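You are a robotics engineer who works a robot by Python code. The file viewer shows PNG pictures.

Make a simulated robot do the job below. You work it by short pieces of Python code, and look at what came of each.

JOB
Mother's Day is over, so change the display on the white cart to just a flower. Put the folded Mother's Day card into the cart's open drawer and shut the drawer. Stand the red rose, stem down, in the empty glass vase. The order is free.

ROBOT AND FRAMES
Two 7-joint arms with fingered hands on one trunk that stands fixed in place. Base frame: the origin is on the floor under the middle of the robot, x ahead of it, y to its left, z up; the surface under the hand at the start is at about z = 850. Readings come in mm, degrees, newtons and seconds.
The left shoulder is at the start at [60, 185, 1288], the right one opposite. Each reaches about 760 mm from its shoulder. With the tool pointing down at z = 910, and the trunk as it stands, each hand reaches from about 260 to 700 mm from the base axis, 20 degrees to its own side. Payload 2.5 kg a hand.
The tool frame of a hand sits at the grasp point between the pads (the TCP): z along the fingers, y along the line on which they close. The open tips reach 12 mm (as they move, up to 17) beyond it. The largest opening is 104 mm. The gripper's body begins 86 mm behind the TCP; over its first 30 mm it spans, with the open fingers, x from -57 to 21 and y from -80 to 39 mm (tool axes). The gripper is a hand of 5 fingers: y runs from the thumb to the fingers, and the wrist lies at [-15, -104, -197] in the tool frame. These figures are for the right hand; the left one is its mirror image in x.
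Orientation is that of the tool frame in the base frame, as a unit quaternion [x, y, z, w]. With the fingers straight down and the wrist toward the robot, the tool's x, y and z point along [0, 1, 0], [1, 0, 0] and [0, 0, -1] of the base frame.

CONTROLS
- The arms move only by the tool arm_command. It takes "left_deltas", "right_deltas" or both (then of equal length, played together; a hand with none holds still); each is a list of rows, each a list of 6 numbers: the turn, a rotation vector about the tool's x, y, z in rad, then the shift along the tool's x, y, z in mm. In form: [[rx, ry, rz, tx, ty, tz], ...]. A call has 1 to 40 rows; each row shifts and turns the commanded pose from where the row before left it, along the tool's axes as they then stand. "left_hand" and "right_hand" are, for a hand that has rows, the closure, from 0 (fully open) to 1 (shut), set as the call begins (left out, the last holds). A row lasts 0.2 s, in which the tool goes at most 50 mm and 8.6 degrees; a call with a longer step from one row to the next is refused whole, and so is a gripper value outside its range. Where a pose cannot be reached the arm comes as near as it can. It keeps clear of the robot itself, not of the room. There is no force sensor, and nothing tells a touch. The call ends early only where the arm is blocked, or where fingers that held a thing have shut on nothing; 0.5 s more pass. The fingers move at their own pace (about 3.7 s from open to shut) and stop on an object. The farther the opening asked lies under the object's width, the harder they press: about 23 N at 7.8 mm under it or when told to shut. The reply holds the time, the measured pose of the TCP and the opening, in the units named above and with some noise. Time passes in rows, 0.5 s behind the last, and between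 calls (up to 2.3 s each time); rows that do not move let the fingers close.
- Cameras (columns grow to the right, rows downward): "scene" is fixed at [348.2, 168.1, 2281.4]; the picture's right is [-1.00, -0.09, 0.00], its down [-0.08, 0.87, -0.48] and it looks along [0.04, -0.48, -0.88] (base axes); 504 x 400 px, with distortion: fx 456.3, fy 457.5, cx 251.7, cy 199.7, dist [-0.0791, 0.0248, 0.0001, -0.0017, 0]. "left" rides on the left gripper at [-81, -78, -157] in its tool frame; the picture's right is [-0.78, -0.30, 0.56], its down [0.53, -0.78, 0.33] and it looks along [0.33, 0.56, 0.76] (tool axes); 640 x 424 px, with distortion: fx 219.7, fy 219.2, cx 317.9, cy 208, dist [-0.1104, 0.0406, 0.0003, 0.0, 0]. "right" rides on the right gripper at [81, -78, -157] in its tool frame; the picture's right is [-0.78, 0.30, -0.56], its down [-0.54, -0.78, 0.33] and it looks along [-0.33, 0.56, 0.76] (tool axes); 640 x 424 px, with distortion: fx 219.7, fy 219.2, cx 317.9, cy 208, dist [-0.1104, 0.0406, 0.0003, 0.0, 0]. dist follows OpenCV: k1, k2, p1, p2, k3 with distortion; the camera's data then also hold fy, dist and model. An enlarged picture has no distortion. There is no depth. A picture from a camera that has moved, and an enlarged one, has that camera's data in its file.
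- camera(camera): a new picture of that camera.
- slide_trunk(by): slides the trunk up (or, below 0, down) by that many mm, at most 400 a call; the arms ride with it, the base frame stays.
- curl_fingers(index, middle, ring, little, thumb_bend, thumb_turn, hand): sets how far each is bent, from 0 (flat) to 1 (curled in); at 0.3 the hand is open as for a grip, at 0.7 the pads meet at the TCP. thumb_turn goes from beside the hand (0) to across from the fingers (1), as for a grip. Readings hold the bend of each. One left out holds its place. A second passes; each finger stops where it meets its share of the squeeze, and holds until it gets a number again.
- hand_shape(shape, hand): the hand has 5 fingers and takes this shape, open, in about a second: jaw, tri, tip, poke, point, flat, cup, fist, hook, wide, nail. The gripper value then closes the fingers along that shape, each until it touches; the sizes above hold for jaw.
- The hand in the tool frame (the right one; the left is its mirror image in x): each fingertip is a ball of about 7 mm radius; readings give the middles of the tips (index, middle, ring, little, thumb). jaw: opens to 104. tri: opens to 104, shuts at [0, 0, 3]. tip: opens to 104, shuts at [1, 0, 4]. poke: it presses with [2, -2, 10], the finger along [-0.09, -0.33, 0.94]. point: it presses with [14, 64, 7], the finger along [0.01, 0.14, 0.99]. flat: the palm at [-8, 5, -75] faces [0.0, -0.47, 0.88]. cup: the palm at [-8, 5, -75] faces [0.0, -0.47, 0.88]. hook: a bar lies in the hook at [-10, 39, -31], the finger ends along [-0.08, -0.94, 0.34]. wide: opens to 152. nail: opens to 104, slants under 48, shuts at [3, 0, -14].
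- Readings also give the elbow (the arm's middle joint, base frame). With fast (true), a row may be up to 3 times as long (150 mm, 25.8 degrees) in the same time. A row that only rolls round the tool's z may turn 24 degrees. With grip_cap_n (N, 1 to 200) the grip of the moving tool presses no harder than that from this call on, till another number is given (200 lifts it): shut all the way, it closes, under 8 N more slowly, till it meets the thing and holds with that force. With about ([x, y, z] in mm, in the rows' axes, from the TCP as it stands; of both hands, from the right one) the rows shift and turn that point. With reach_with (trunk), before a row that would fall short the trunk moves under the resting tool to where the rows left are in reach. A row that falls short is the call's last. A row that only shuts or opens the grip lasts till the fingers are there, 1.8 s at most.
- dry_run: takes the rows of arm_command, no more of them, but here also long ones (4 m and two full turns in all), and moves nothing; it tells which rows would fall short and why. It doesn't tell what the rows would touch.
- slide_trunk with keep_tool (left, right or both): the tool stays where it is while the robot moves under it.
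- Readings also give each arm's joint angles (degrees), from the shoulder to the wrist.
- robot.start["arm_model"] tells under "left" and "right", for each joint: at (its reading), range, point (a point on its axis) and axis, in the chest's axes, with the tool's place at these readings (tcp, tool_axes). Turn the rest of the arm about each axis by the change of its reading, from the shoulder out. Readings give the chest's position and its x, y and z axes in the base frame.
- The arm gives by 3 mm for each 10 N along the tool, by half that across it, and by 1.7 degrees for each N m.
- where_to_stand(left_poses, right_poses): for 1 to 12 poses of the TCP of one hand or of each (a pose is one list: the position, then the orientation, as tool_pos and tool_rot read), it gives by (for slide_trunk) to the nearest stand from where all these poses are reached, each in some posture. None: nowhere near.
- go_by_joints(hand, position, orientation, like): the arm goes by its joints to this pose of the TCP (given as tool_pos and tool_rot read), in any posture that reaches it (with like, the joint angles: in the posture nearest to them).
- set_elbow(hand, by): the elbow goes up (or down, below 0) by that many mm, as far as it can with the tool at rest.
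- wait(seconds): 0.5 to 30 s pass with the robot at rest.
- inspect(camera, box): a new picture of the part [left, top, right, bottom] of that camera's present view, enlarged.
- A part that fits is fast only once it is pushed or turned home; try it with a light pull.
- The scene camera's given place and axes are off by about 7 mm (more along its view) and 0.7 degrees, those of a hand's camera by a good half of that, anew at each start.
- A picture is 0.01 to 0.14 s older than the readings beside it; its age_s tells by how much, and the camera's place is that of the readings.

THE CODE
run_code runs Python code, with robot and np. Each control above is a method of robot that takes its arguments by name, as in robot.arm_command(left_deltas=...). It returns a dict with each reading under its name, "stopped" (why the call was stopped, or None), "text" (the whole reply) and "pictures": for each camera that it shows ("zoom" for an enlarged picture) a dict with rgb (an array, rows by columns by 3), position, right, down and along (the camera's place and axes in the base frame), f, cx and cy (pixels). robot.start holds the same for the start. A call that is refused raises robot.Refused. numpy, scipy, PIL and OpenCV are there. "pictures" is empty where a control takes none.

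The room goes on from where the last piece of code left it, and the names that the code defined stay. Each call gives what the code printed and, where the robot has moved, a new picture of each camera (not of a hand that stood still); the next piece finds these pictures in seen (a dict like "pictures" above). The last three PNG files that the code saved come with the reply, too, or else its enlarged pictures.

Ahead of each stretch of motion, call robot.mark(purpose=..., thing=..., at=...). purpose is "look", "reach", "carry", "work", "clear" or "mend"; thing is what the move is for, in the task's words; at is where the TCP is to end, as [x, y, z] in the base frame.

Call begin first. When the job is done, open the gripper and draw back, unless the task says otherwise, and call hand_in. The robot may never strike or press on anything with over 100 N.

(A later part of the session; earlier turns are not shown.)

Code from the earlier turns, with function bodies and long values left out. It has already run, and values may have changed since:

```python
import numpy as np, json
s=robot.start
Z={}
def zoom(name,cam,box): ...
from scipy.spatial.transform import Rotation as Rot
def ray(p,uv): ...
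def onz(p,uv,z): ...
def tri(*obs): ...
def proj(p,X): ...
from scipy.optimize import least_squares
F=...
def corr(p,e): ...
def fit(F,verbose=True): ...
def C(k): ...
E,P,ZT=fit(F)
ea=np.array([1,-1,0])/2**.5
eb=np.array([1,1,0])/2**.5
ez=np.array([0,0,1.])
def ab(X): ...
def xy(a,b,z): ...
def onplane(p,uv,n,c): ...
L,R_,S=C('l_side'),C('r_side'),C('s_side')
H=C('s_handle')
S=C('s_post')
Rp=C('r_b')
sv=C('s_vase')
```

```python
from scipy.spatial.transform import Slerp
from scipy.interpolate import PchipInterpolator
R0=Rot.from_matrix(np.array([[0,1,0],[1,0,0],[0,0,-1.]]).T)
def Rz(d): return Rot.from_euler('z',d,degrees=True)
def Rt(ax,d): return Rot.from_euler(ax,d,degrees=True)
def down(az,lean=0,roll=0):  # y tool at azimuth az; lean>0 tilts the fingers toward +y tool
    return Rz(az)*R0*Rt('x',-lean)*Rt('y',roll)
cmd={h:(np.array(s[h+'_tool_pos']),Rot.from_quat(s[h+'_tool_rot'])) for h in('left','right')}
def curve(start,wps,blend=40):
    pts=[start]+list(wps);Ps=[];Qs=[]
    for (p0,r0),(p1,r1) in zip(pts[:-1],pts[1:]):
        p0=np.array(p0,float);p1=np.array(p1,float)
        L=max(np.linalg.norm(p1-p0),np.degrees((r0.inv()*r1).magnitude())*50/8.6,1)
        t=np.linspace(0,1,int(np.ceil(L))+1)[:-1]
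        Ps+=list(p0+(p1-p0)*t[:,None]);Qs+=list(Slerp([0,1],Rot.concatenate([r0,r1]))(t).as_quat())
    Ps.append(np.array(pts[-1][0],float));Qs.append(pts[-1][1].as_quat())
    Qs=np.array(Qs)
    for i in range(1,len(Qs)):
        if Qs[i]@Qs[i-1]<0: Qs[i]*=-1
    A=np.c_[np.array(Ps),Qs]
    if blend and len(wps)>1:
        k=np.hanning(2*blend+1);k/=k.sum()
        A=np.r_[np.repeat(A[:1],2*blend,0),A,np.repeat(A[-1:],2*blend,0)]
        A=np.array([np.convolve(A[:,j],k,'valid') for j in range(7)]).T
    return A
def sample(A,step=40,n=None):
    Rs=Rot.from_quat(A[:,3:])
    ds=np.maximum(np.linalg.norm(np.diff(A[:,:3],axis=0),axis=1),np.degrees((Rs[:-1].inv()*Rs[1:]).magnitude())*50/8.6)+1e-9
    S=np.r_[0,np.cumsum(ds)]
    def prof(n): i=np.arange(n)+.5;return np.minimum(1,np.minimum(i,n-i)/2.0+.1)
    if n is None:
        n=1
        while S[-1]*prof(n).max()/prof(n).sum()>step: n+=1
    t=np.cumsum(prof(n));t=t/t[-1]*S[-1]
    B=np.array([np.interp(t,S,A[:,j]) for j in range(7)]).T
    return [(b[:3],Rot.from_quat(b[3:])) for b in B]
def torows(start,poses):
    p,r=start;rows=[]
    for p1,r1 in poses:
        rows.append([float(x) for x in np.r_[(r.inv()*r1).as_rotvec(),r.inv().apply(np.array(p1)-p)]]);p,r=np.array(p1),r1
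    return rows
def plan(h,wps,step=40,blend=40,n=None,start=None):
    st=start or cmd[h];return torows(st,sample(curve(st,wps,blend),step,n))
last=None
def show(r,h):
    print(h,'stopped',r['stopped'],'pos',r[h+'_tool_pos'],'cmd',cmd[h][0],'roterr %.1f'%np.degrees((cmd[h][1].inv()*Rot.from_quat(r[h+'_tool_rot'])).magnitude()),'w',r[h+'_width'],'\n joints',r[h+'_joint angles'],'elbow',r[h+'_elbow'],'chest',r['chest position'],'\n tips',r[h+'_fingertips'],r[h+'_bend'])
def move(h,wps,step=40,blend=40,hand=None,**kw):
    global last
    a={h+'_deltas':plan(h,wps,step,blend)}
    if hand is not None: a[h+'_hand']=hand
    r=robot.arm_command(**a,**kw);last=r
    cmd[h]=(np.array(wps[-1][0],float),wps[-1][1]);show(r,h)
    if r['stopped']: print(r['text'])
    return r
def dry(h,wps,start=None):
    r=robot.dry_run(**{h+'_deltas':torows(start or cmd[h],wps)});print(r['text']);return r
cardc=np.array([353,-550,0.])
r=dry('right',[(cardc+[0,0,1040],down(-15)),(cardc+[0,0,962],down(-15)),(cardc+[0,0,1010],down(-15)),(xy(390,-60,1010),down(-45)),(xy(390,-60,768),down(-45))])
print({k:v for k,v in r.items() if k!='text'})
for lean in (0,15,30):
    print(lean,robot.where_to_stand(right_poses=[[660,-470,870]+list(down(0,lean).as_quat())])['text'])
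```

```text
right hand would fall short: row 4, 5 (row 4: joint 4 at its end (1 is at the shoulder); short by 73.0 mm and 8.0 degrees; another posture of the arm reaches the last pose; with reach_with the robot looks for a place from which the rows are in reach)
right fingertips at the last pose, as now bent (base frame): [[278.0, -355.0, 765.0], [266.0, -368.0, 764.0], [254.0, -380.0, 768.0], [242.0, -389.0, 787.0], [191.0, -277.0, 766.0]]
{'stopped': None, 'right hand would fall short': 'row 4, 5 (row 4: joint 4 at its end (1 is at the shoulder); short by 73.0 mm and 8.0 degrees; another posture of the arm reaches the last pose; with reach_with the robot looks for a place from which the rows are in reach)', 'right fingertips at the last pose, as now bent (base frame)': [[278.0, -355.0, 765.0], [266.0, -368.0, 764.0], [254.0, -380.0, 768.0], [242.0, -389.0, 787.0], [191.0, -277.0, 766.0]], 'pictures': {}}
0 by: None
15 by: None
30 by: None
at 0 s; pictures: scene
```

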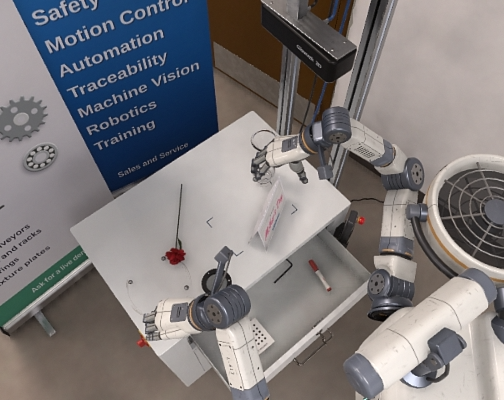

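```python
AM=s['arm_model']
def fk(h,q,chest=1287.6,full=False):
    m=AM[h];R=np.eye(3);t=np.zeros(3);pts=[];axs=[]
    for i in range(7):
        ax=np.array(m['axis'][i]);ax=ax/np.linalg.norm(ax);p=np.array(m['point'][i])
        pts.append(R@p+t+[0,0,chest]);axs.append(R@ax)
        Ri=Rot.from_rotvec(ax*np.radians(q[i]-m['at'][i])).as_matrix()
        t=R@(p-Ri@p)+t;R=R@Ri
    P_=R@np.array(m['tcp'])+t+[0,0,chest];Rm=Rot.from_matrix(R@np.array(m['tool_axes']).T)
    return (P_,Rm,np.array(pts),np.array(axs)) if full else (P_,Rm)
def ik(h,p,r,q0,chest=1287.6,w=0.02):
    lo,hi=np.array(AM[h]['range']).T;q0=np.clip(q0,lo+1.01,hi-1.01)
    def f(q):
        P_,Rm=fk(h,q,chest);return np.r_[P_-p,np.degrees((Rm*r.inv()).as_rotvec())*5,w*(q-q0)]
    def J(q):
        P_,Rm,pts,axs=fk(h,q,chest,True)
        return np.r_[np.cross(axs,P_-pts).T*np.pi/180,axs.T*5,w*np.eye(7)]
    so=least_squares(f,q0,jac=J,bounds=(lo+1,hi-1),max_nfev=80);return so.x,np.linalg.norm(so.fun[:6])
q0=np.array(s['right_joint angles'])
for q4 in (2,10,20,30,40,60,90,120,135,144):
    q=q0.copy();q[3]=q4;pts=fk('right',q,full=True)[2];print(q4,round(np.linalg.norm(pts[5]-pts[1])))
P_,Rm,pts,_=fk('right',q0,full=True);print(Rm.inv().apply(pts[5]-P_))
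print(down(0,20).as_matrix())
def wrist(p,r,h='right'): return np.array(p)+r.apply([-15 if h=='right' else 15,-104,-197])
for lean,roll in [(0,0),(15,0),(30,0),(45,0),(15,15),(15,-15),(30,-15)]:
    w=wrist([660,-470,870],down(0,lean,roll));print(lean,roll,w,np.linalg.norm(w[:2]-[60,-185]))
```

```text
2 531
10 532
20 529
30 522
40 512
60 479
90 403
120 300
135 240
144 202
[ -15.  -104.4 -197.3]
[[ 0.   0.9  0.3]
 [ 1.   0.   0. ]
 [ 0.   0.3 -0.9]]
0 0 [ 556. -485. 1067.] 579.6688709944669
15 0 [ 508.6 -485.  1033.4] 539.6321062101656
30 0 [ 471.4 -485.   988.6] 509.1928986940387
45 0 [ 447.2 -485.   935.8] 489.7892716622313
15 15 [ 511.3 -535.5 1023.1] 571.4052429289567
15 -15 [ 509.3 -433.5 1030.6] 513.4330851649164
30 -15 [ 472.8 -433.5  986.2] 481.86815071385416
at 0 s; pictures: none, as the robot has not moved
```

```python
def planeof(p,a,b):
    o,d1=ray(p,a);_,d2=ray(p,b);n=np.cross(d1,d2);n/=np.linalg.norm(n);return n,n@o
def stemline(k,a,b):
    im=Z[k]['rgb'].astype(float).mean(2);a=np.array(a,float);b=np.array(b,float);t=(b-a)/np.linalg.norm(b-a);n=np.array([-t[1],t[0]])
    from scipy.ndimage import map_coordinates
    pts=[]
    for u in np.linspace(.05,.9,30):
        c=a+(b-a)*u;o=np.linspace(-9,9,37);q=c+o[:,None]*n;v=map_coordinates(im,[q[:,1],q[:,0]],order=1);w=np.clip((v.max()+v.min())/2-v,0,None);pts.append(c+n*(w@o)/w.sum())
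    pts=np.array(pts);m=pts.mean(0);d=np.linalg.svd(pts-m)[2][0];return m-100*d,m+100*d
pl=[planeof(C(k),*stemline(k,a,b)) for k,a,b in [('s_rose',(260,36),(241,249)),('r_rose',(526,350),(270,195)),('l_rose',(639,38),(279,261))]]
def stem_at(y,pl):
    A=np.array([[n[0],n[2]] for n,c in pl]);b=np.array([c-n[1]*y for n,c in pl]);x=np.linalg.lstsq(A,b,rcond=None)[0];return np.array([x[0],y,x[1]]),A@x-b
for y in (-672,-550,-470,-440,-410): print(stem_at(y,pl))
print('leaf',tri((C('s_rose'),(241,249)),(C('r_rose'),(270,195)),(C('l_rose'),(279,261))))
print('calyx',tri((C('r_rose'),(208,158)),(C('l_rose'),(215,299))))
print('bloom top',tri((C('s_rose'),(230,348)),(C('r_rose'),(140,118)),(C('l_rose'),(135,344))))
for lean in (15,20,25,30,35):
  for roll in (0,-10,-20):
    r=down(5,lean,roll);p=np.array([654,-462,876.]);w=wrist(p,r)
    out=[]
    for ch in (1200,1140,1080):
        q,e=ik('right',p,r,np.array([60,50,0,40,60,-40,0.]),ch);out.append((ch,round(e),q.round()))
    print(lean,roll,round(np.linalg.norm(w[:2]-[60,-185])),robot.where_to_stand(right_poses=[list(p)+list(r.as_quat())])['text'],[o[:2] for o in out],out[-1][2])
```

```text
(array([ 676.2, -672. ,  853.1]), array([ 0. ,  0. , -0.1]))
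(array([ 663.9, -550. ,  865.1]), array([ 0.1,  0.1, -0.2]))
(array([ 655.9, -470. ,  873. ]), array([ 0.2,  0.1, -0.3]))
(array([ 652.8, -440. ,  876. ]), array([ 0.2,  0.1, -0.4]))
(array([ 649.8, -410. ,  879. ]), array([ 0.3,  0.1, -0.4]))
leaf (array([ 652.8, -448.4,  876.5]), array([1.3, 0.9, 0.5]))
calyx (array([ 647.5, -403.5,  883.7]), array([0.8, 0.8]))
bloom top (array([ 648. , -355.5,  877.4]), array([2.2, 1.1, 2.8]))
15 0 539 by: None [(1200, 27), (1140, 14), (1080, 7)] [ 80.  35. -11.   9.  55. -51. -52.]
15 -10 518 by: None [(1200, 9), (1140, 0), (1080, 0)] [ 67.  38. -19.  33.  51. -50. -35.]
15 -20 500 by: -200.0 [(1200, 0), (1140, 0), (1080, 0)] [ 60.  41. -25.  47.  40. -47. -21.]
20 0 529 by: None [(1200, 22), (1140, 8), (1080, 0)] [ 74.  36.  -7.  14.  60. -50. -55.]
20 -10 507 by: None [(1200, 4), (1140, 0), (1080, 0)] [ 60.  41. -18.  42.  55. -46. -33.]
20 -20 489 by: -200.0 [(1200, 0), (1140, 0), (1080, 0)] [ 54.  43. -23.  53.  41. -43. -18.]
25 0 519 by: None [(1200, 18), (1140, 3), (1080, 0)] [ 63.  39.  -6.  29.  66. -48. -51.]
25 -10 497 by: -300.0 [(1200, 0), (1140, 0), (1080, 0)] [ 54.  43. -16.  47.  58. -41. -33.]
25 -20 479 by: -300.0 [(1200, 0), (1140, 0), (1080, 0)] [ 49.  44. -20.  57.  40. -37. -15.]
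30 0 511 by: None [(1200, 17), (1140, 0), (1080, 0)] [ 57.  39.  -3.  35.  71. -46. -53.]
30 -10 489 by: -300.0 [(1200, 0), (1140, 0), (1080, 0)] [ 49.  43. -13.  51.  62. -36. -34.]
30 -20 471 by: -300.0 [(1200, 0), (1140, 0), (1080, 0)] [ 45.  44. -18.  60.  40. -32. -14.]
35 0 504 by: -300.0 [(1200, 17), (1140, 0), (1080, 0)] [ 52.  39.   2.  38.  76. -43. -58.]
35 -10 481 by: -300.0 [(1200, 0), (1140, 0), (1080, 0)] [ 44.  43. -10.  53.  67. -30. -38.]
35 -20 463 by: -300.0 [(1200, 0), (1140, 0), (1080, 0)] [ 40.  44. -14.  62.  39. -26. -13.]
at 0 s; pictures: scene
```

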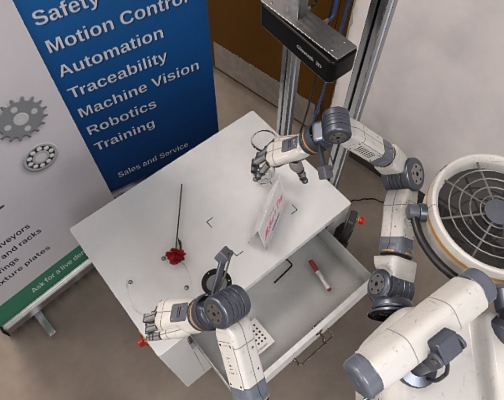

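```python
for dz in (0,40,80):
  for bb in (-130,-190):
    print(dz,bb)
    r=robot.dry_run(right_deltas=torows(cmd['right'],[(cardc+[0,0,1040],down(-15)),(cardc+[0,0,962],down(-15)),(cardc+[0,0,995-dz],down(-15)),(xy(450,bb,990-dz),down(-45)),(xy(430,bb/2-25,900-dz),down(-45)),(xy(405,-50,800-dz),down(-45)),(xy(405,-50,768-dz),down(-45)),(xy(405,-50,890-dz),down(-45)),(xy(520,-20,930-dz),down(-30,10))]))
    print(r['text'].split('\n')[0])
```

```text
0 -130
every row is in reach
0 -190
every row is in reach
40 -130
every row is in reach
40 -190
every row is in reach
80 -130
every row is in reach
80 -190
every row is in reach
at 0 s; pictures: scene
```

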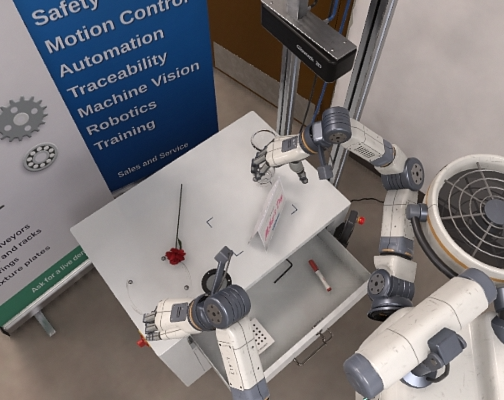

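```python
robot.mark(purpose='reach',thing="folded Mother's Day card",at=[353,-548,962])
r=robot.hand_shape(shape='tri',hand='right');show(r,'right')
r=move('right',[([353,-546,1035],down(-15))],step=45,hand=0.4)
```

```text
right stopped None pos [332.0, -418.5, 1346.5] cmd [ 332.2 -418.4 1346.5] roterr 0.0 w 102.0 
 joints [30.3, 105.9, 13.1, 92.9, 106.1, -95.1, 6.4] elbow [38.4, -444.7, 1367.4] chest [-0.3, 1.3, 1287.6] 
 tips [[9.6, 58.3, 3.0], [-9.2, 59.7, 3.9], [-24.9, -7.4, -52.7], [-37.1, -8.0, -54.6], [-0.3, -59.6, 1.7]] [0.31, 0.3, 0.94, 0.92, 0.3, 0.97]
right stopped None pos [352.2, -546.3, 1033.8] cmd [ 353. -546. 1035.] roterr 0.2 w 62.1 
 joints [-7.1, 49.3, 46.5, 91.1, 53.4, -82.6, -14.4] elbow [52.4, -399.8, 1123.0] chest [-0.3, 1.3, 1287.2] 
 tips [[8.5, 37.6, 3.8], [-8.9, 37.9, 4.7], [-25.0, -7.0, -55.1], [-36.5, -8.1, -62.5], [0.0, -38.5, 2.7]] [0.46, 0.46, 0.95, 0.96, 0.46, 1.0]
at 4 s; pictures: scene, right
```

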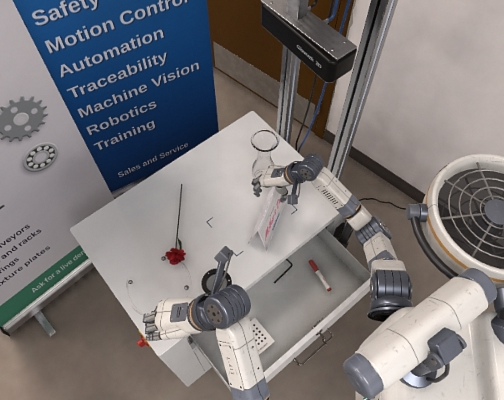

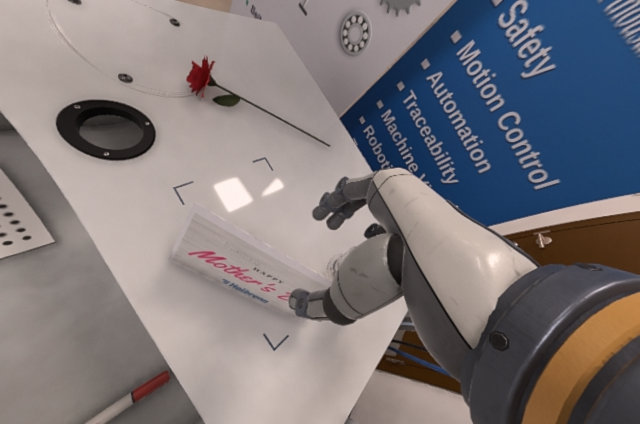

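```python
zoom('r2_card','right',[155,145,345,360])
zoom('r2_top','right',[40,5,340,200])
zoom('s2_vase','scene',[228,120,300,195])
for k in ('r2_card','r2_top'):
    print(k,{n:proj(C(k),P[n]).round(1).tolist() for n in P if np.all(proj(C(k),P[n])>0) and np.all(proj(C(k),P[n])<[640,422])})
```

```text
r2_card {'mark1': [357.4, 27.9], 'mark3': [182.1, 83.0], 'mark2': [374.6, 392.1], 'tip': [477.1, 5.5], 'allen': [102.6, 283.9], 'backfoot': [232.7, 141.5], 'frontfoot': [171.7, 220.7], 'ridge1': [218.3, 106.8], 'ring3': [37.3, 14.0]}
r2_top {'screwA': [356.1, 155.0], 'screwB': [174.6, 153.5], 'screwC': [280.8, 32.6], 'mark1': [486.6, 335.5], 'mark3': [295.4, 395.5], 'tip': [617.2, 310.9], 'cBL': [502.6, 39.2], 'ridge1': [334.8, 421.5], 'ring1': [73.7, 218.3], 'ring2': [228.1, 256.1], 'ring3': [137.5, 320.3]}
at 4 s; pictures: 058_zoom.png, 059_zoom.png, 060_zoom.png
```

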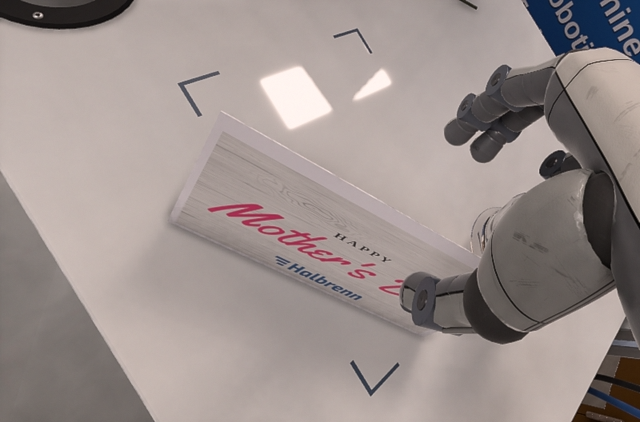

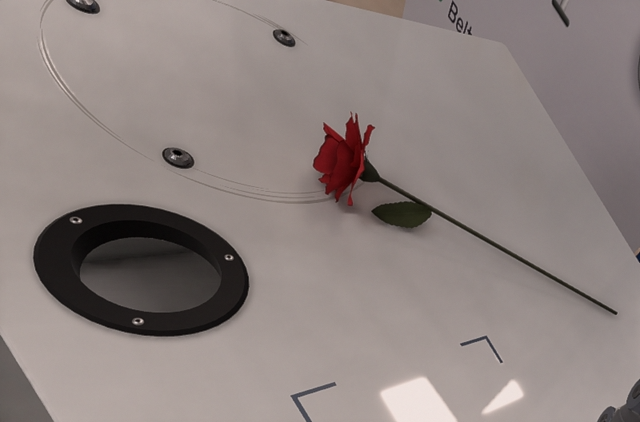

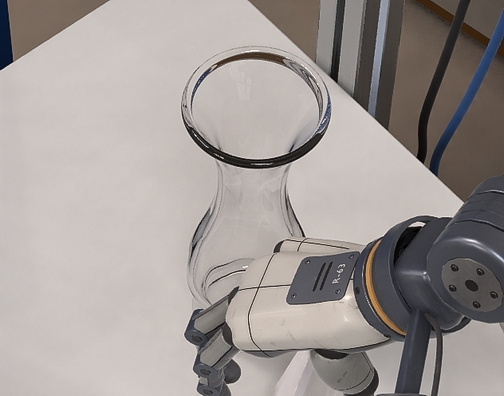

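```python
def add(n,k,uv): F[n][0].append((k,uv))
add('mark1','r2_card',(356.5,30));add('mark3','r2_card',(180.5,84.5));add('mark2','r2_card',(370.5,392));add('ridge1','r2_card',(220.5,110));add('frontfoot','r2_card',(168.5,221.5))
add('screwB','r2_top',(178,155));add('screwC','r2_top',(284,36));add('ring1','r2_top',(75.5,219.5));add('ring2','r2_top',(229,257));add('ring3','r2_top',(138,321));add('tip','r2_top',(617,313));add('cBL','r2_top',(504,42))
add('mark1','r2_top',(486.5,337.5));add('mark3','r2_top',(294,397))
def tipsW(r,h): return np.array(r[h+'_tool_pos'])+Rot.from_quat(r[h+'_tool_rot']).apply(r[h+'_fingertips'])
T2=tipsW(last,'right')
print('tips before',proj(C('r2_card'),T2), proj(C('s2_vase'),T2))
E,P,ZT=fit(F)
print('tips after',proj(C('r2_card'),T2), proj(C('s2_vase'),T2))
n,c=planeof(C('r2_card'),(220.5,110),(470,252));print('ridge2',onplane(C('s_card'),(263,29),n,c))
zoom('r2_tips','right',[280,165,390,330])
print(proj(C('r2_tips'),T2))
```

```text
tips before [[456.5 127.4]
 [481.5 144.8]
 [583.3 217.9]
 [621.1 231.8]
 [421.3 283.1]] [[216.8 399.6]
 [226.  376.6]
 [309.7 325.1]
 [318.4 303.1]
 [342.1 425.1]]
{'s': array([ 0.45,  0.23,  0.16, -1.76, -3.47, -4.2 ]), 'r': array([ 0.34, -0.  ,  0.49, -0.74,  0.39,  5.3 ]), 'l': array([ 0.17,  0.11, -0.08, -7.58,  3.49, -1.43])} [847.69   3.     5.17 654.26] [3.7  1.04 0.99 5.97] cost 32.82695371156141 182 3.2742773791439816
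screwA [ 692.8 -376.4  850.8] [3.2 3.3 3.8]
screwB [ 600.7 -284.2  850.8] [3.1 3.1 3.8]
screwC [ 787.  -285.9  850.5] [3.6 3.6 3.8]
screwD [ 693.2 -190.9  850.7] [3.4 3.4 3.8]
mark1 [ 566.  -528.5  847.4] [2.9 3.  3.7]
mark3 [ 448.6 -409.1  847.9] [2.6 2.7 3.7]
mark2 [ 250.6 -604.   847.7] [2.3 2.8 3.7]
tip [ 676.7 -671.7  852.4] [3.3 3.7 4.2]
cFL [652.7 -59.5 847.6] [3.7 3.5 3.7]
cBL [1045.  -458.   847.7] [4.7 4.6 3.7]
cBR [  448.  -1046.    847.7] [3.9 4.4 3.7]
allen [ 310.4 -394.9  649.1] [2.9 3.7 8.7]
backfoot [ 414.5 -455.4  847.7] [2.6 2.7 3.7]
frontfoot [ 349.  -436.3  847.8] [2.5 2.7 3.7]
ridge1 [ 381.1 -443.5  986.3] [2.5 2.6 3.8]
calA [408.7 -67.5 654.3] [3.5 3.1 6. ]
calB [ 485.1 -145.5  654.2] [3.5 3.1 6. ]
calC [ 371.6 -257.9  654.2] [3.1 2.8 6. ]
calD [ 294.6 -180.1  654.3] [3.1 2.7 6. ]
ring1 [ 516.2 -268.9  852.8] [2.9 2.9 3.6]
ring2 [ 533.9 -339.7  852.9] [2.8 2.9 3.6]
ring3 [ 463.8 -320.1  852.9] [2.7 2.7 3.6]
tips after [[459.  128.3]
 [483.7 145.6]
 [585.7 218.1]
 [623.1 231.8]
 [424.8 283. ]] [[217.2 396. ]
 [226.3 373.1]
 [309.5 321.7]
 [318.1 299.7]
 [342.  421.1]]
ridge2 [ 324.2 -658.7  975.7]
[[281.7 116. ]
 [315.1 139.3]
 [452.8 237.2]
 [503.4 255.7]
 [235.5 324.9]]
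at 4 s; pictures: 061_zoom.png
```

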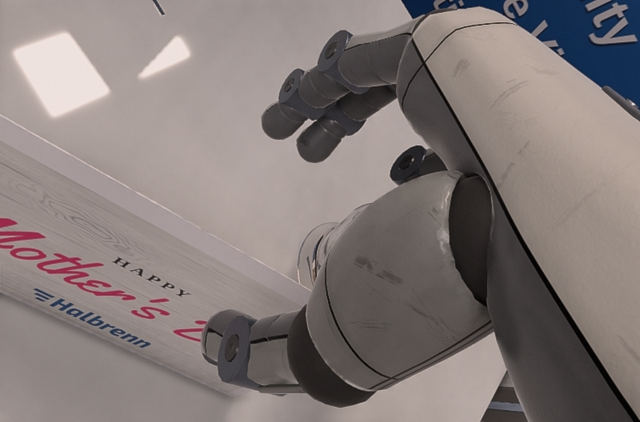

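```python
KN=[('r2_tips',(277.5,124),T2[0]),('r2_tips',(312.5,147),T2[1])]
def shot(k): return k.split('_')[0]
def fit(F,verbose=True):
    names=list(F);X0=np.array([P[n] if n in P else tri(*[(C(k),uv) for k,uv in F[n][0]])[0] for n in names])
    shots=sorted({shot(k) for n in F for k,_ in F[n][0] if k[0]!='s'});o=22+6*len(shots)
    def res(v):
        E={'s':v[0:6],'r':v[6:12],'l':v[12:18]};g={'top':v[18],'screw':v[18]+v[19],'ring':v[18]+v[20],'cal':v[21]}
        D=dict(zip(shots,v[22:o].reshape(-1,6)))
        X=v[o:].reshape(-1,3);out=[];C_={}
        for n,x in zip(names,X):
            for k,uv in F[n][0]:
                if k not in C_: C_[k]=corr(Z[k],E[k[0]]+D.get(shot(k),0))
                out+=list((proj(C_[k],x)-uv)/(2 if n[0]=='c' and n[1]!='a' else 0.9))
            if F[n][1]: out.append((x[2]-g[F[n][1]])/0.5)
        for k,uv,x in KN: out+=list((proj(corr(Z[k],E[k[0]]),x)-uv)/1.5)
        out+=list(v[0:3]/0.5)+list(v[3:6]/[5,5,10])+list(v[6:9]/.3)+list(v[9:12]/[3,3,5])+list(v[12:15]/.3)+list(v[15:18]/[3,3,5])
        out+=list((v[22:o].reshape(-1,6)/[.12,.12,.12,.8,.8,.8]).ravel())
        out+=[(v[18]-850)/5,(v[19]-3)/2,(v[20]-3)/3]
        return np.array(out)
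    sol=least_squares(res,np.r_[np.zeros(18),850,3,3,655,np.zeros(o-22),X0.ravel()],loss='soft_l1')
    v=sol.x
    E={'s':v[0:6],'r':v[6:12],'l':v[12:18]};E['D']=dict(zip(shots,v[22:o].reshape(-1,6)))
    P_=dict(zip(names,v[o:].reshape(-1,3)))
    with np.printoptions(precision=2): print(E,v[18:22],'cost',sol.cost,len(sol.fun), np.abs(sol.fun).max())
    return E,P_,v[18]
def C(k): return corr(Z[k],E[k[0]]+E.get('D',{}).get(shot(k),0))
E,P,ZT=fit(F)
for n in ('ridge1','frontfoot','backfoot','tip','mark1','cFL','calD'): print(n,P[n])
print(proj(corr(Z['r2_tips'],E['r']),T2))
n,c=planeof(C('r2_card'),(220.5,110),(470,252));print('ridge2',onplane(C('s_card'),(263,29),n,c))
n,c=planeof(C('r2_tips'),(0,114),(305,287));print('ridge2',onplane(C('s_card'),(263,29),n,c), onz(C('s_card'),(263,29),P['ridge1'][2]),onz(C('r2_tips'),(305,287),P['ridge1'][2]),onz(C('r2_tips'),(0,114),P['ridge1'][2]))
print('foot2',onz(C('s_card'),(295,139),ZT))
```

```text
{'s': array([ 0.51,  0.15,  0.03, -2.93, -2.97, -2.51]), 'r': array([ 0.4 ,  0.01,  0.2 ,  0.58, -2.22,  7.17]), 'l': array([ 0.11,  0.04, -0.19, -6.92,  1.89, -0.59]), 'D': {'l': array([ 0.02,  0.01, -0.03, -0.2 ,  0.12, -0.02]), 'r': array([-0.06, -0.01,  0.21, -0.04,  0.41,  0.29]), 'r2': array([ 0.09,  0.02, -0.1 ,  0.08, -0.23, -0.2 ])}} [847.91   2.87   4.66 655.26] cost 22.044351716160776 204 2.7265313380749174
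ridge1 [ 384.4 -444.5  986. ]
frontfoot [ 352.  -437.4  848. ]
backfoot [ 417.4 -456.3  847.9]
tip [ 679.7 -671.3  853.5]
mark1 [ 569.1 -528.9  847.7]
cFL [654.7 -60.3 847.9]
calD [ 297.2 -181.4  655.3]
[[278.1 123.6]
 [311.8 147. ]
 [449.5 250. ]
 [500.6 269.2]
 [229.5 336.5]]
ridge2 [ 327.9 -655.4  982.3]
ridge2 [ 327.9 -654.2  984.2] [ 328.  -653.1  986. ] [ 343.  -596.6  986. ] [ 380.7 -459.   986. ]
foot2 [ 295.2 -643.2  847.9]
at 4 s; pictures: none, as the robot has not moved
```

```python
robot.mark(purpose='reach',thing="folded Mother's Day card",at=[356,-549,963])
r=move('right',[([356.5,-549,963.5],down(-15))],step=25,hand=0.65)
r=robot.arm_command(right_deltas=[[0]*6],right_hand=1.0,grip_cap_n=8);last=r;show(r,'right');print(r['text'])
zoom('r3_tips','right',[250,170,390,320]);zoom('s3_card','scene',[230,160,320,255]);
```

```text
right stopped None pos [356.6, -548.8, 962.6] cmd [ 356.5 -549.   963.5] roterr 0.2 w 34.8 
 joints [-7.1, 43.4, 41.7, 84.4, 50.5, -72.0, -19.9] elbow [49.7, -376.9, 1099.2] chest [-0.3, 1.3, 1287.2] 
 tips [[9.7, 25.3, 3.7], [-8.9, 25.2, 3.5], [-25.0, -7.0, -55.1], [-36.9, -7.7, -61.5], [-0.4, -25.9, 3.8]] [0.56, 0.56, 0.95, 0.96, 0.57, 1.0]
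right stopped None pos [356.2, -549.0, 962.8] cmd [ 356.5 -549.   963.5] roterr 0.2 w 9.5 
 joints [-7.2, 43.4, 41.8, 84.4, 50.6, -72.0, -20.0] elbow [51.7, -381.5, 1099.4] chest [-0.3, 1.3, 1287.2] 
 tips [[8.1, 7.4, 2.7], [-8.5, 8.0, 2.1], [-24.9, -7.0, -59.6], [-36.1, -8.3, -66.2], [0.3, -6.3, 0.8]] [0.71, 0.7, 0.98, 0.99, 0.66, 1.0]
clock: 7.1
left_tool_pos: [510.9, -54.0, 1343.8]
left_tool_rot: [0.707, 0.708, -0.002, -0.001]
left_width: 103.5
left_shape: jaw
left_bend: [0.3, 0.3, 0.3, 0.3, 0.3, 0.97]
left_fingertips: [[-6.4, 58.2, 2.4], [10.5, 58.8, 3.6], [27.8, 59.8, -0.2], [43.2, 57.4, -18.5], [-1.1, -58.9, 1.7]]
left_joint angles: [110.1, -4.2, -58.2, 57.0, 56.7, -106.3, 51.5]
left_elbow: [310.1, 147.7, 1389.2]
right_tool_pos: [356.2, -549.0, 962.8]
right_tool_rot: [0.794, 0.608, -0.001, -0.001]
right_width: 9.5
right_shape: tri
right_bend: [0.71, 0.7, 0.98, 0.99, 0.66, 1.0]
right_fingertips: [[8.1, 7.4, 2.7], [-8.5, 8.0, 2.1], [-24.9, -7.0, -59.6], [-36.1, -8.3, -66.2], [0.3, -6.3, 0.8]]
right_joint angles: [-7.2, 43.4, 41.8, 84.4, 50.6, -72.0, -20.0]
right_elbow: [51.7, -381.5, 1099.4]
right joints allow a turn about the tool's z of: [150.0, -60.0]
trunk travel left (down, up): [-683.0, 257.0]
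chest position: [-0.3, 1.3, 1287.2]
chest axes: [[1.0, 0.0, 0.0], [0.0, 1.0, 0.0], [0.0, 0.0, 1.0]]
at 7 s; pictures: scene, right, 064_zoom.png, 065_zoom.png
```

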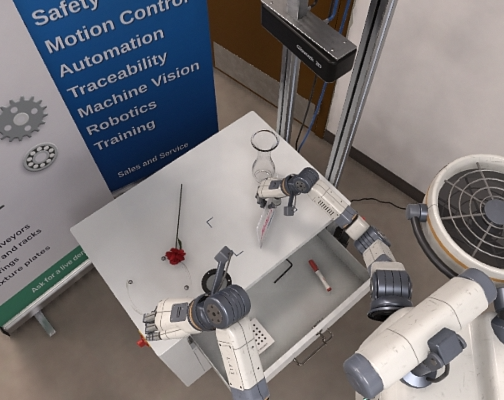

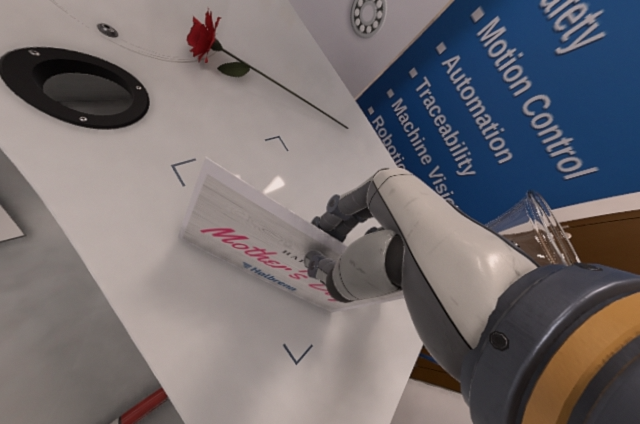

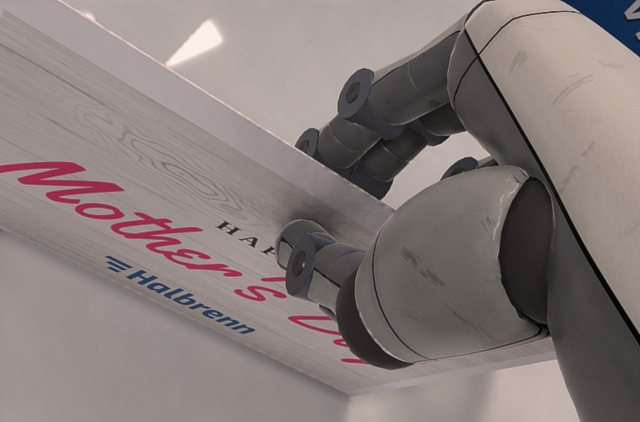

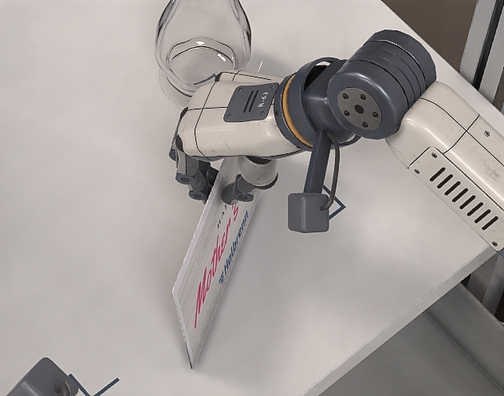

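```python
W=[([356.5,-549,1003],down(-15)),(xy(465,-105,1000),down(-45,-8)),(xy(415,-55,865),down(-45,-30))]
dry('right',W+[(xy(385,-50,746),down(-45,-40))])
robot.mark(purpose='carry',thing="folded Mother's Day card",at=xy(385,-50,746).round().tolist())
r=move('right',W,step=38,blend=30)
zoom('r4_card','right',[60,100,460,424]);zoom('s4_card','scene',[215,225,345,345]);zoom('l4_card','left',[450,220,640,424]);
```

```text
every row is in reach
right fingertips at the last pose, as now bent (base frame): [[244.0, -305.0, 739.0], [233.0, -318.0, 739.0], [242.0, -349.0, 796.0], [236.0, -359.0, 802.0], [233.0, -303.0, 749.0]]
right stopped None pos [254.3, -334.7, 865.3] cmd [ 254.6 -332.3  865. ] roterr 0.2 w 4.9 
 joints [-17.2, 19.0, 25.2, 114.4, 21.1, -98.5, 30.5] elbow [6.3, -278.9, 1043.9] chest [-0.3, 1.3, 1287.2] 
 tips [[8.2, 6.0, 3.5], [-9.2, 5.6, 1.3], [-24.6, -4.1, -66.1], [-37.4, -4.3, -71.3], [0.3, -6.5, 1.3]] [0.71, 0.71, 1.0, 1.0, 0.68, 1.0]
at 10 s; pictures: scene, right, 069_zoom.png, 070_zoom.png, 071_zoom.png
```

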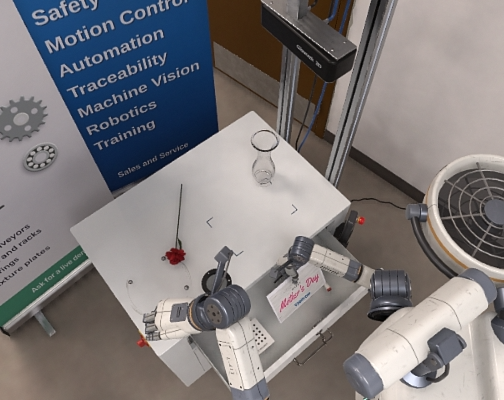

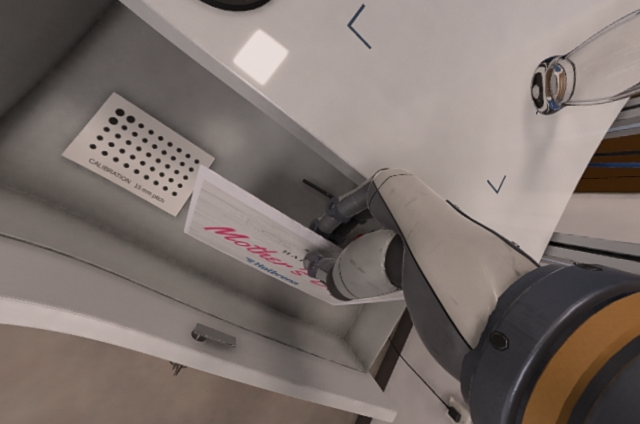

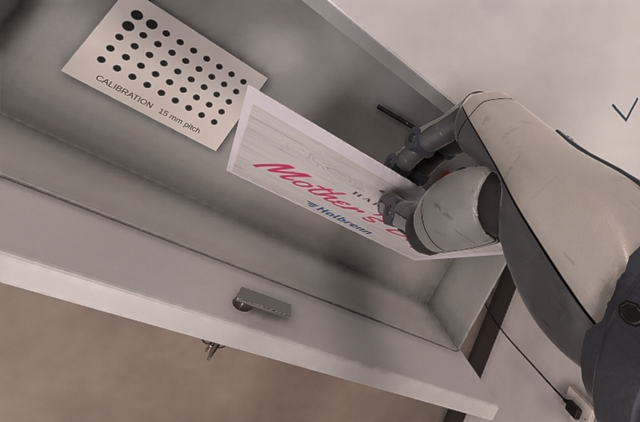

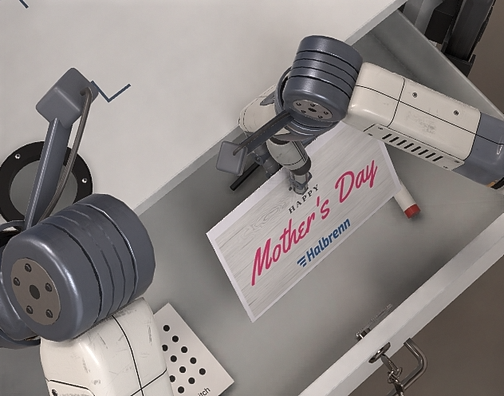

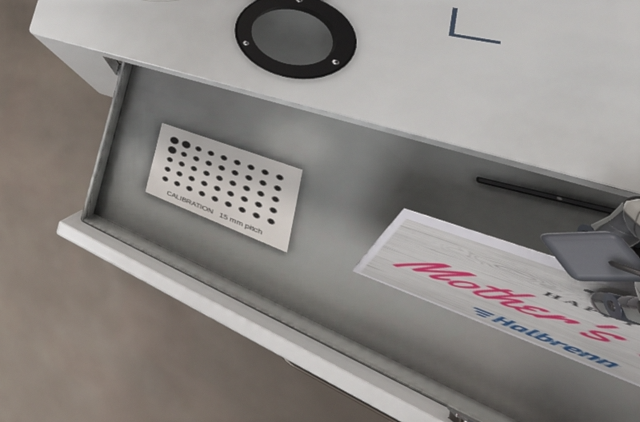

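```python
add('calA','r4_card',(61.5,69.5));add('calC','r4_card',(269,78));add('calD','r4_card',(216,151.5));add('allen','r4_card',(377.5,106));add('mark2','r4_card',(627,120))
E,P,ZT=fit(F)
for n in ('calA','calC','calD','allen','cFL'): print(n,ab(P[n]))
R4,S4,L4=C('r4_card'),C('s4_card'),C('l4_card')
pt=np.array(last['right_tool_pos']);rt=Rot.from_quat(last['right_tool_rot'])
cs=[]
for n,o in {'botL':((R4,(226,170)),(S4,(252,322)),(L4,(353,272))),'topL':((R4,(248,86)),(S4,(206,233)),(L4,(404,208))),'botR':((R4,(416,260)),(S4,(402,188)))}.items():
    X,e=tri(*o);cs.append(rt.inv().apply(X-pt));print(n,ab(X),e,cs[-1])
print([ab(xy(385,-50,746)+down(-45,-40).apply(c)) for c in cs])
X,e=tri((R4,(427,305)),(C('s_side'),(322,330)));print('floor corner R',ab(X),e)
```

```text
{'s': array([ 0.47,  0.17, -0.13, -2.68, -3.8 , -1.59]), 'r': array([ 0.5 , -0.13,  0.19,  1.01, -1.92,  5.99]), 'l': array([-0.02,  0.03, -0.23, -7.34,  2.36, -1.83]), 'D': {'l': array([-0.  ,  0.  , -0.03, -0.2 ,  0.13, -0.04]), 'r': array([-0.09,  0.  ,  0.12,  0.04,  0.5 ,  0.35]), 'r2': array([ 0.08,  0.02, -0.18,  0.1 , -0.17, -0.41]), 'r4': array([ 0.03, -0.05,  0.04, -0.15, -0.15,  0.11])}} [850.07   2.85   4.56 656.88] cost 24.02005466882124 220 2.738433186296889
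calA [337.2 240.1 656.9]
calC [446.1  80.3 656.8]
calD [336.4  80.6 656.9]
allen [499.6 -58.5 653.6]
cFL [503. 419. 850.]
botL [353.5  48.8 771. ] [0.5 0.6 1.1] [105.5  -7.8 113.2]
topL [428.2  51.3 887.9] [0.9 0.9 0.9] [108.2  -1.5 -25.4]
botR [ 358.7 -167.9  769.1] [0.2 0.2] [-111.1   -1.6  112.1]
[array([306.3,  55.5, 664.3]), array([400.1,  58.2, 766.4]), array([ 311.7, -161.1,  661.2])]
floor corner R [ 279.1 -304.8  671.4] [3.8 3.8]
at 10 s; pictures: none, as the robot has not moved
```

```python
pe=xy(377,-48,742);re=down(-45,-40)
robot.mark(purpose='carry',thing="folded Mother's Day card",at=pe.round().tolist())
r=move('right',[(pe,re)],step=28)
pw=pe+re.apply([0,0,-32])
robot.mark(purpose='clear',thing="folded Mother's Day card",at=pw.round().tolist())
r=robot.arm_command(right_deltas=[[0]*6],right_hand=0.55);show(r,'right')
r=move('right',[(pw,re)],step=16)
zoom('s5_card','scene',[215,225,345,345]);zoom('l5_card','left',[450,220,640,424]);
```

```text
right stopped None pos [230.3, -301.1, 741.4] cmd [ 232.6 -300.5  742. ] roterr 0.2 w 5.2 
 joints [-13.6, 14.3, 18.2, 86.9, 19.2, -81.0, 26.1] elbow [15.5, -256.1, 1031.3] chest [-0.3, 1.3, 1287.2] 
 tips [[8.6, 5.0, 3.2], [-9.2, 5.6, 1.3], [-24.6, -4.1, -66.1], [-37.4, -4.3, -71.3], [0.3, -6.5, 1.3]] [0.71, 0.71, 1.0, 1.0, 0.68, 1.0]
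right stopped None pos [230.0, -301.5, 741.5] cmd [ 232.6 -300.5  742. ] roterr 0.4 w 46.5 
 joints [-13.8, 14.3, 18.2, 87.0, 19.2, -81.0, 26.1] elbow [15.5, -256.1, 1031.3] chest [-0.3, 1.3, 1287.2] 
 tips [[8.6, 29.8, 4.2], [-9.6, 31.3, 2.7], [-25.7, -6.9, -55.9], [-36.6, -8.1, -62.1], [-0.7, -31.8, 3.2]] [0.52, 0.52, 0.95, 0.96, 0.52, 1.0]
right stopped None pos [245.5, -316.0, 765.2] cmd [ 247.2 -315.1  766.5] roterr 0.3 w 46.6 
 joints [-11.5, 16.7, 19.3, 88.9, 20.7, -85.9, 26.0] elbow [26.9, -270.2, 1032.7] chest [-0.3, 1.3, 1287.2] 
 tips [[8.6, 29.8, 4.2], [-9.6, 31.3, 2.7], [-24.9, -7.4, -54.7], [-36.6, -8.1, -62.1], [-0.7, -31.8, 3.2]] [0.52, 0.52, 0.95, 0.96, 0.52, 1.0]
at 14 s; pictures: scene, right, 076_zoom.png, 077_zoom.png
```

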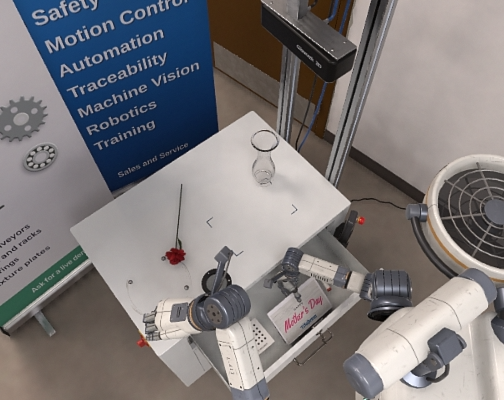

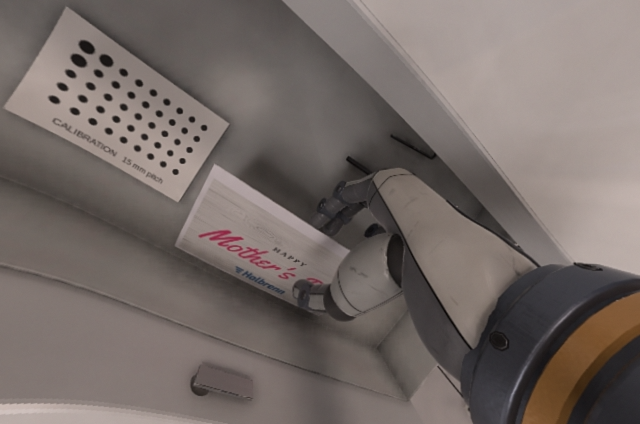

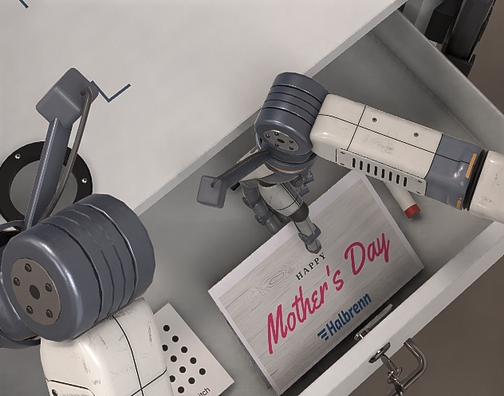

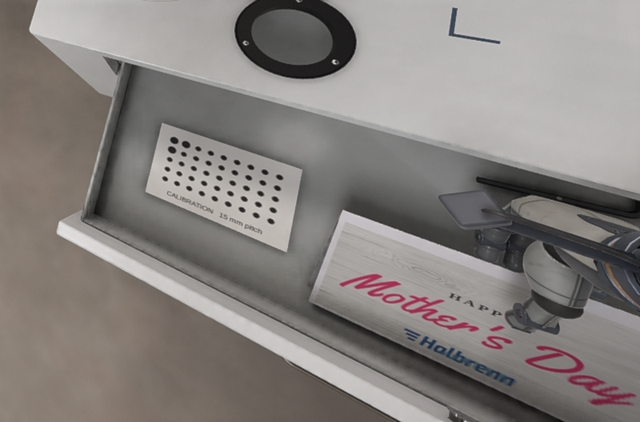

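```python
zoom('r5_card','right',[150,140,400,330]);zoom('s5_c2','scene',[258,270,325,345]);zoom('l5_c2','left',[510,290,640,400])
S5,L5=C('s5_card'),C('l5_card');Z['r5_full']=seen['right'];R5=C('r5_full')
pt=np.array(last['right_tool_pos']);rt=Rot.from_quat(last['right_tool_rot'])
for n,o in {'botL':((R5,(175,245)),(L5,(307,301))),'topL':((R5,(215,164)),(S5,(208,291)),(L5,(343,210)))}.items():
    X,e=tri(*o);print(n,ab(X),e,rt.inv().apply(X-pt))
```

```text
botL [290.9  57.  663.3] [0.3 0.3] [106.5 -16.6 146.5]
topL [411.2  56.8 743.2] [0.4 0.3 0.3] [106.6  24.8   8.1]
at 14 s; pictures: 079_zoom.png, 080_zoom.png, 081_zoom.png
```

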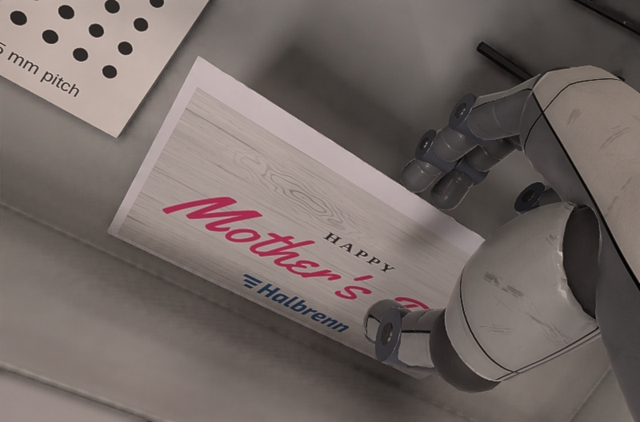

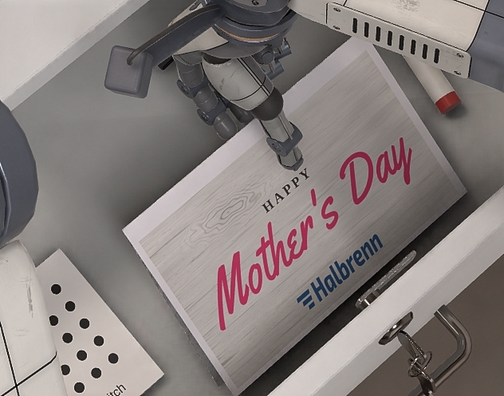

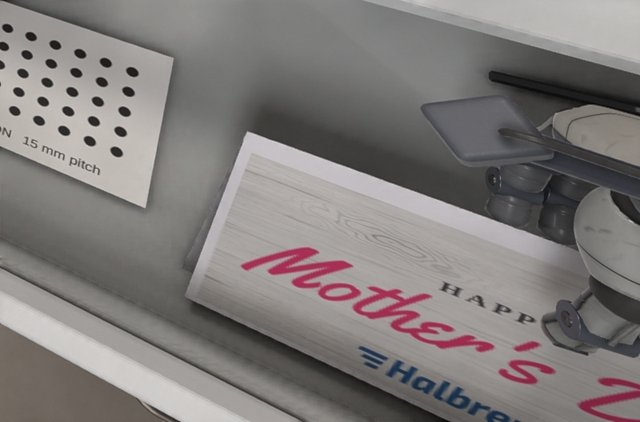

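```python
W=[(xy(412,-48,776),down(-45,-34)),(xy(420,-40,925),down(-42,-8)),([500,-410,960],down(-15,10,-6))]
d=dry('right',W)
if 'every row' in d['text']:
    robot.mark(purpose='clear',thing="folded Mother's Day card",at=[500,-410,960])
    r=move('right',W,step=40,blend=25)
    zoom('s6_card','scene',[215,225,375,375]);zoom('l6_card','left',[450,220,640,424]);zoom('s6_vase','scene',[228,120,300,195])
```

```text
every row is in reach
right fingertips at the last pose, as now bent (base frame): [[530.0, -411.0, 960.0], [527.0, -427.0, 963.0], [478.0, -424.0, 1015.0], [473.0, -434.0, 1023.0], [470.0, -403.0, 951.0]]
right stopped None pos [501.6, -407.9, 957.9] cmd [ 500. -410.  960.] roterr 0.1 w 46.6 
 joints [10.6, 32.7, 8.4, 93.9, 18.2, -62.9, 9.5] elbow [120.9, -332.2, 1068.9] chest [-0.3, 1.2, 1287.2] 
 tips [[8.6, 29.8, 4.2], [-9.6, 31.3, 2.7], [-24.9, -7.4, -54.7], [-36.6, -8.1, -62.1], [-0.7, -31.8, 3.2]] [0.52, 0.52, 0.95, 0.96, 0.52, 1.0]
at 17 s; pictures: scene, right, 084_zoom.png, 085_zoom.png, 086_zoom.png
```

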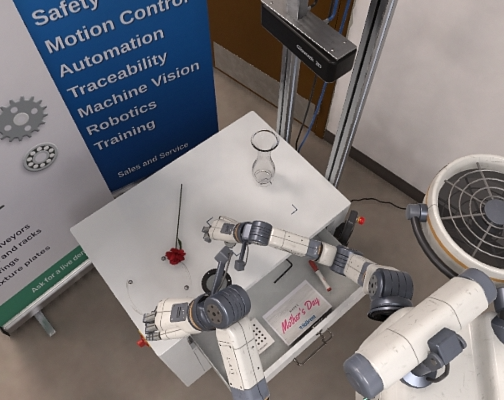

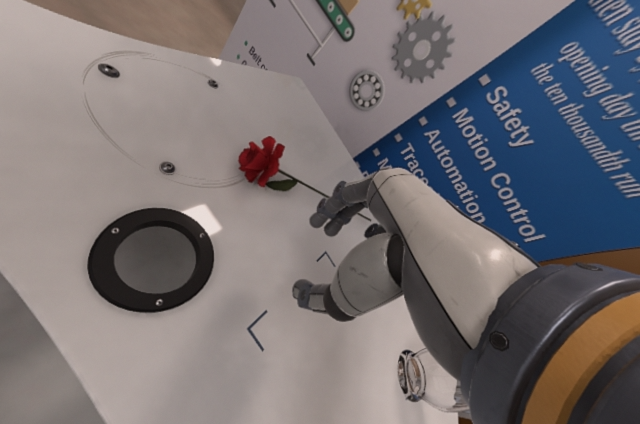

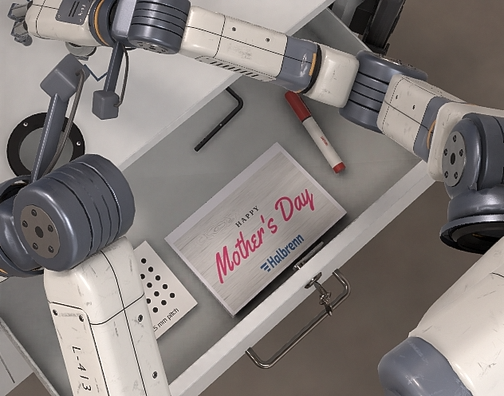

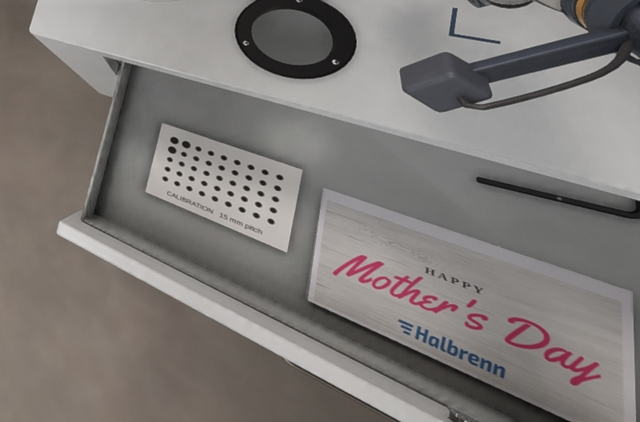

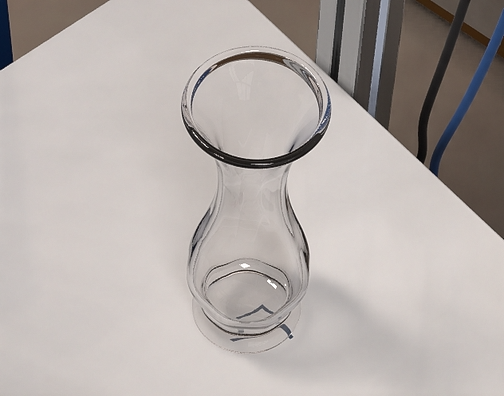

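```python
zoom('r6_top','right',[80,50,400,360]);zoom('r6_vase','right',[380,330,480,424]);zoom('r6_rose','right',[225,125,385,235])
sv=C('s6_vase')
def circ(pts):
    pts=np.array(pts)[:,:2];A=np.c_[2*pts,np.ones(len(pts))];x=np.linalg.lstsq(A,(pts**2).sum(1),rcond=None)[0];return x[:2],np.sqrt(x[2]+x[:2]@x[:2])
print('foot',circ([onz(sv,uv,851) for uv in [(191,308),(247,353),(301,310),(207,339),(285,341)]]))
for z in (1060,1070,1080): print(z,circ([onz(sv,uv,z) for uv in [(181,106),(256,46),(332,108),(256,169)]]))
for n,o in {'botL':((C('s6_card'),(234,316)),(C('l6_card'),(307,300))),'topL':((C('s6_card'),(163,238)),(C('l6_card'),(323,189)))}.items():
    X,e=tri(*o);print(n,ab(X),e)
for n,o in {'front outer':((C('l_side'),(236,376)),(C('r_side'),(52,184))),'front inner':((C('l_side'),(243,358)),(C('r_side'),(92,183)))}.items():
    X,e=tri(*o);print(n,ab(X),e)
dz=np.array([0,0,180.])
for az,bb in [(-45,170),(-60,170),(-60,210)]:
    print(az,bb)
    rl=down(az,40)
    d=robot.dry_run(left_deltas=torows(cmd['left'],[(xy(215,bb+15,880)+dz,down(az,30)),(xy(212,bb,778)+dz,rl),(xy(490,bb,778)+dz,rl)]));print(d['text'].split('\n')[0])
```

```text
foot (array([ 385.3, -724.4]), np.float64(38.66396521336519))
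1060 (array([ 385.5, -742.1]), np.float64(47.5674976340056))
1070 (array([ 385.2, -734.7]), np.float64(47.17907102085427))
1080 (array([ 384.9, -727.2]), np.float64(46.79064440769939))
botL [291.9  56.3 660.4] [0.7 0.7]
topL [429.1  63.1 674.5] [0.5 0.5]
front outer [250.9 318.6 812.9] [1. 1.]
front inner [267.4 316.8 815.5] [0.1 0.1]
-45 170
left hand would fall short: row 1, 2, 3 (row 1: joint 4 at its end (1 is at the shoulder); short by 121.0 mm and 17.0 degrees; another posture of the arm reaches the last pose; with reach_with the robot looks for a place from which the rows are in reach)
-60 170
left hand would fall short: row 1, 2 (row 1: joint 4 at its end (1 is at the shoulder); short by 109.0 mm and 20.0 degrees; another posture of the arm reaches the last pose; with reach_with the robot looks for a place from which the rows are in reach)
-60 210
left hand would fall short: row 1 (row 1: joint 4 at its end (1 is at the shoulder); short by 77.0 mm and 14.0 degrees; another posture of the arm reaches the last pose; with reach_with the robot looks for a place from which the rows are in reach)
at 17 s; pictures: scene, 088_zoom.png, 089_zoom.png, 090_zoom.png
```

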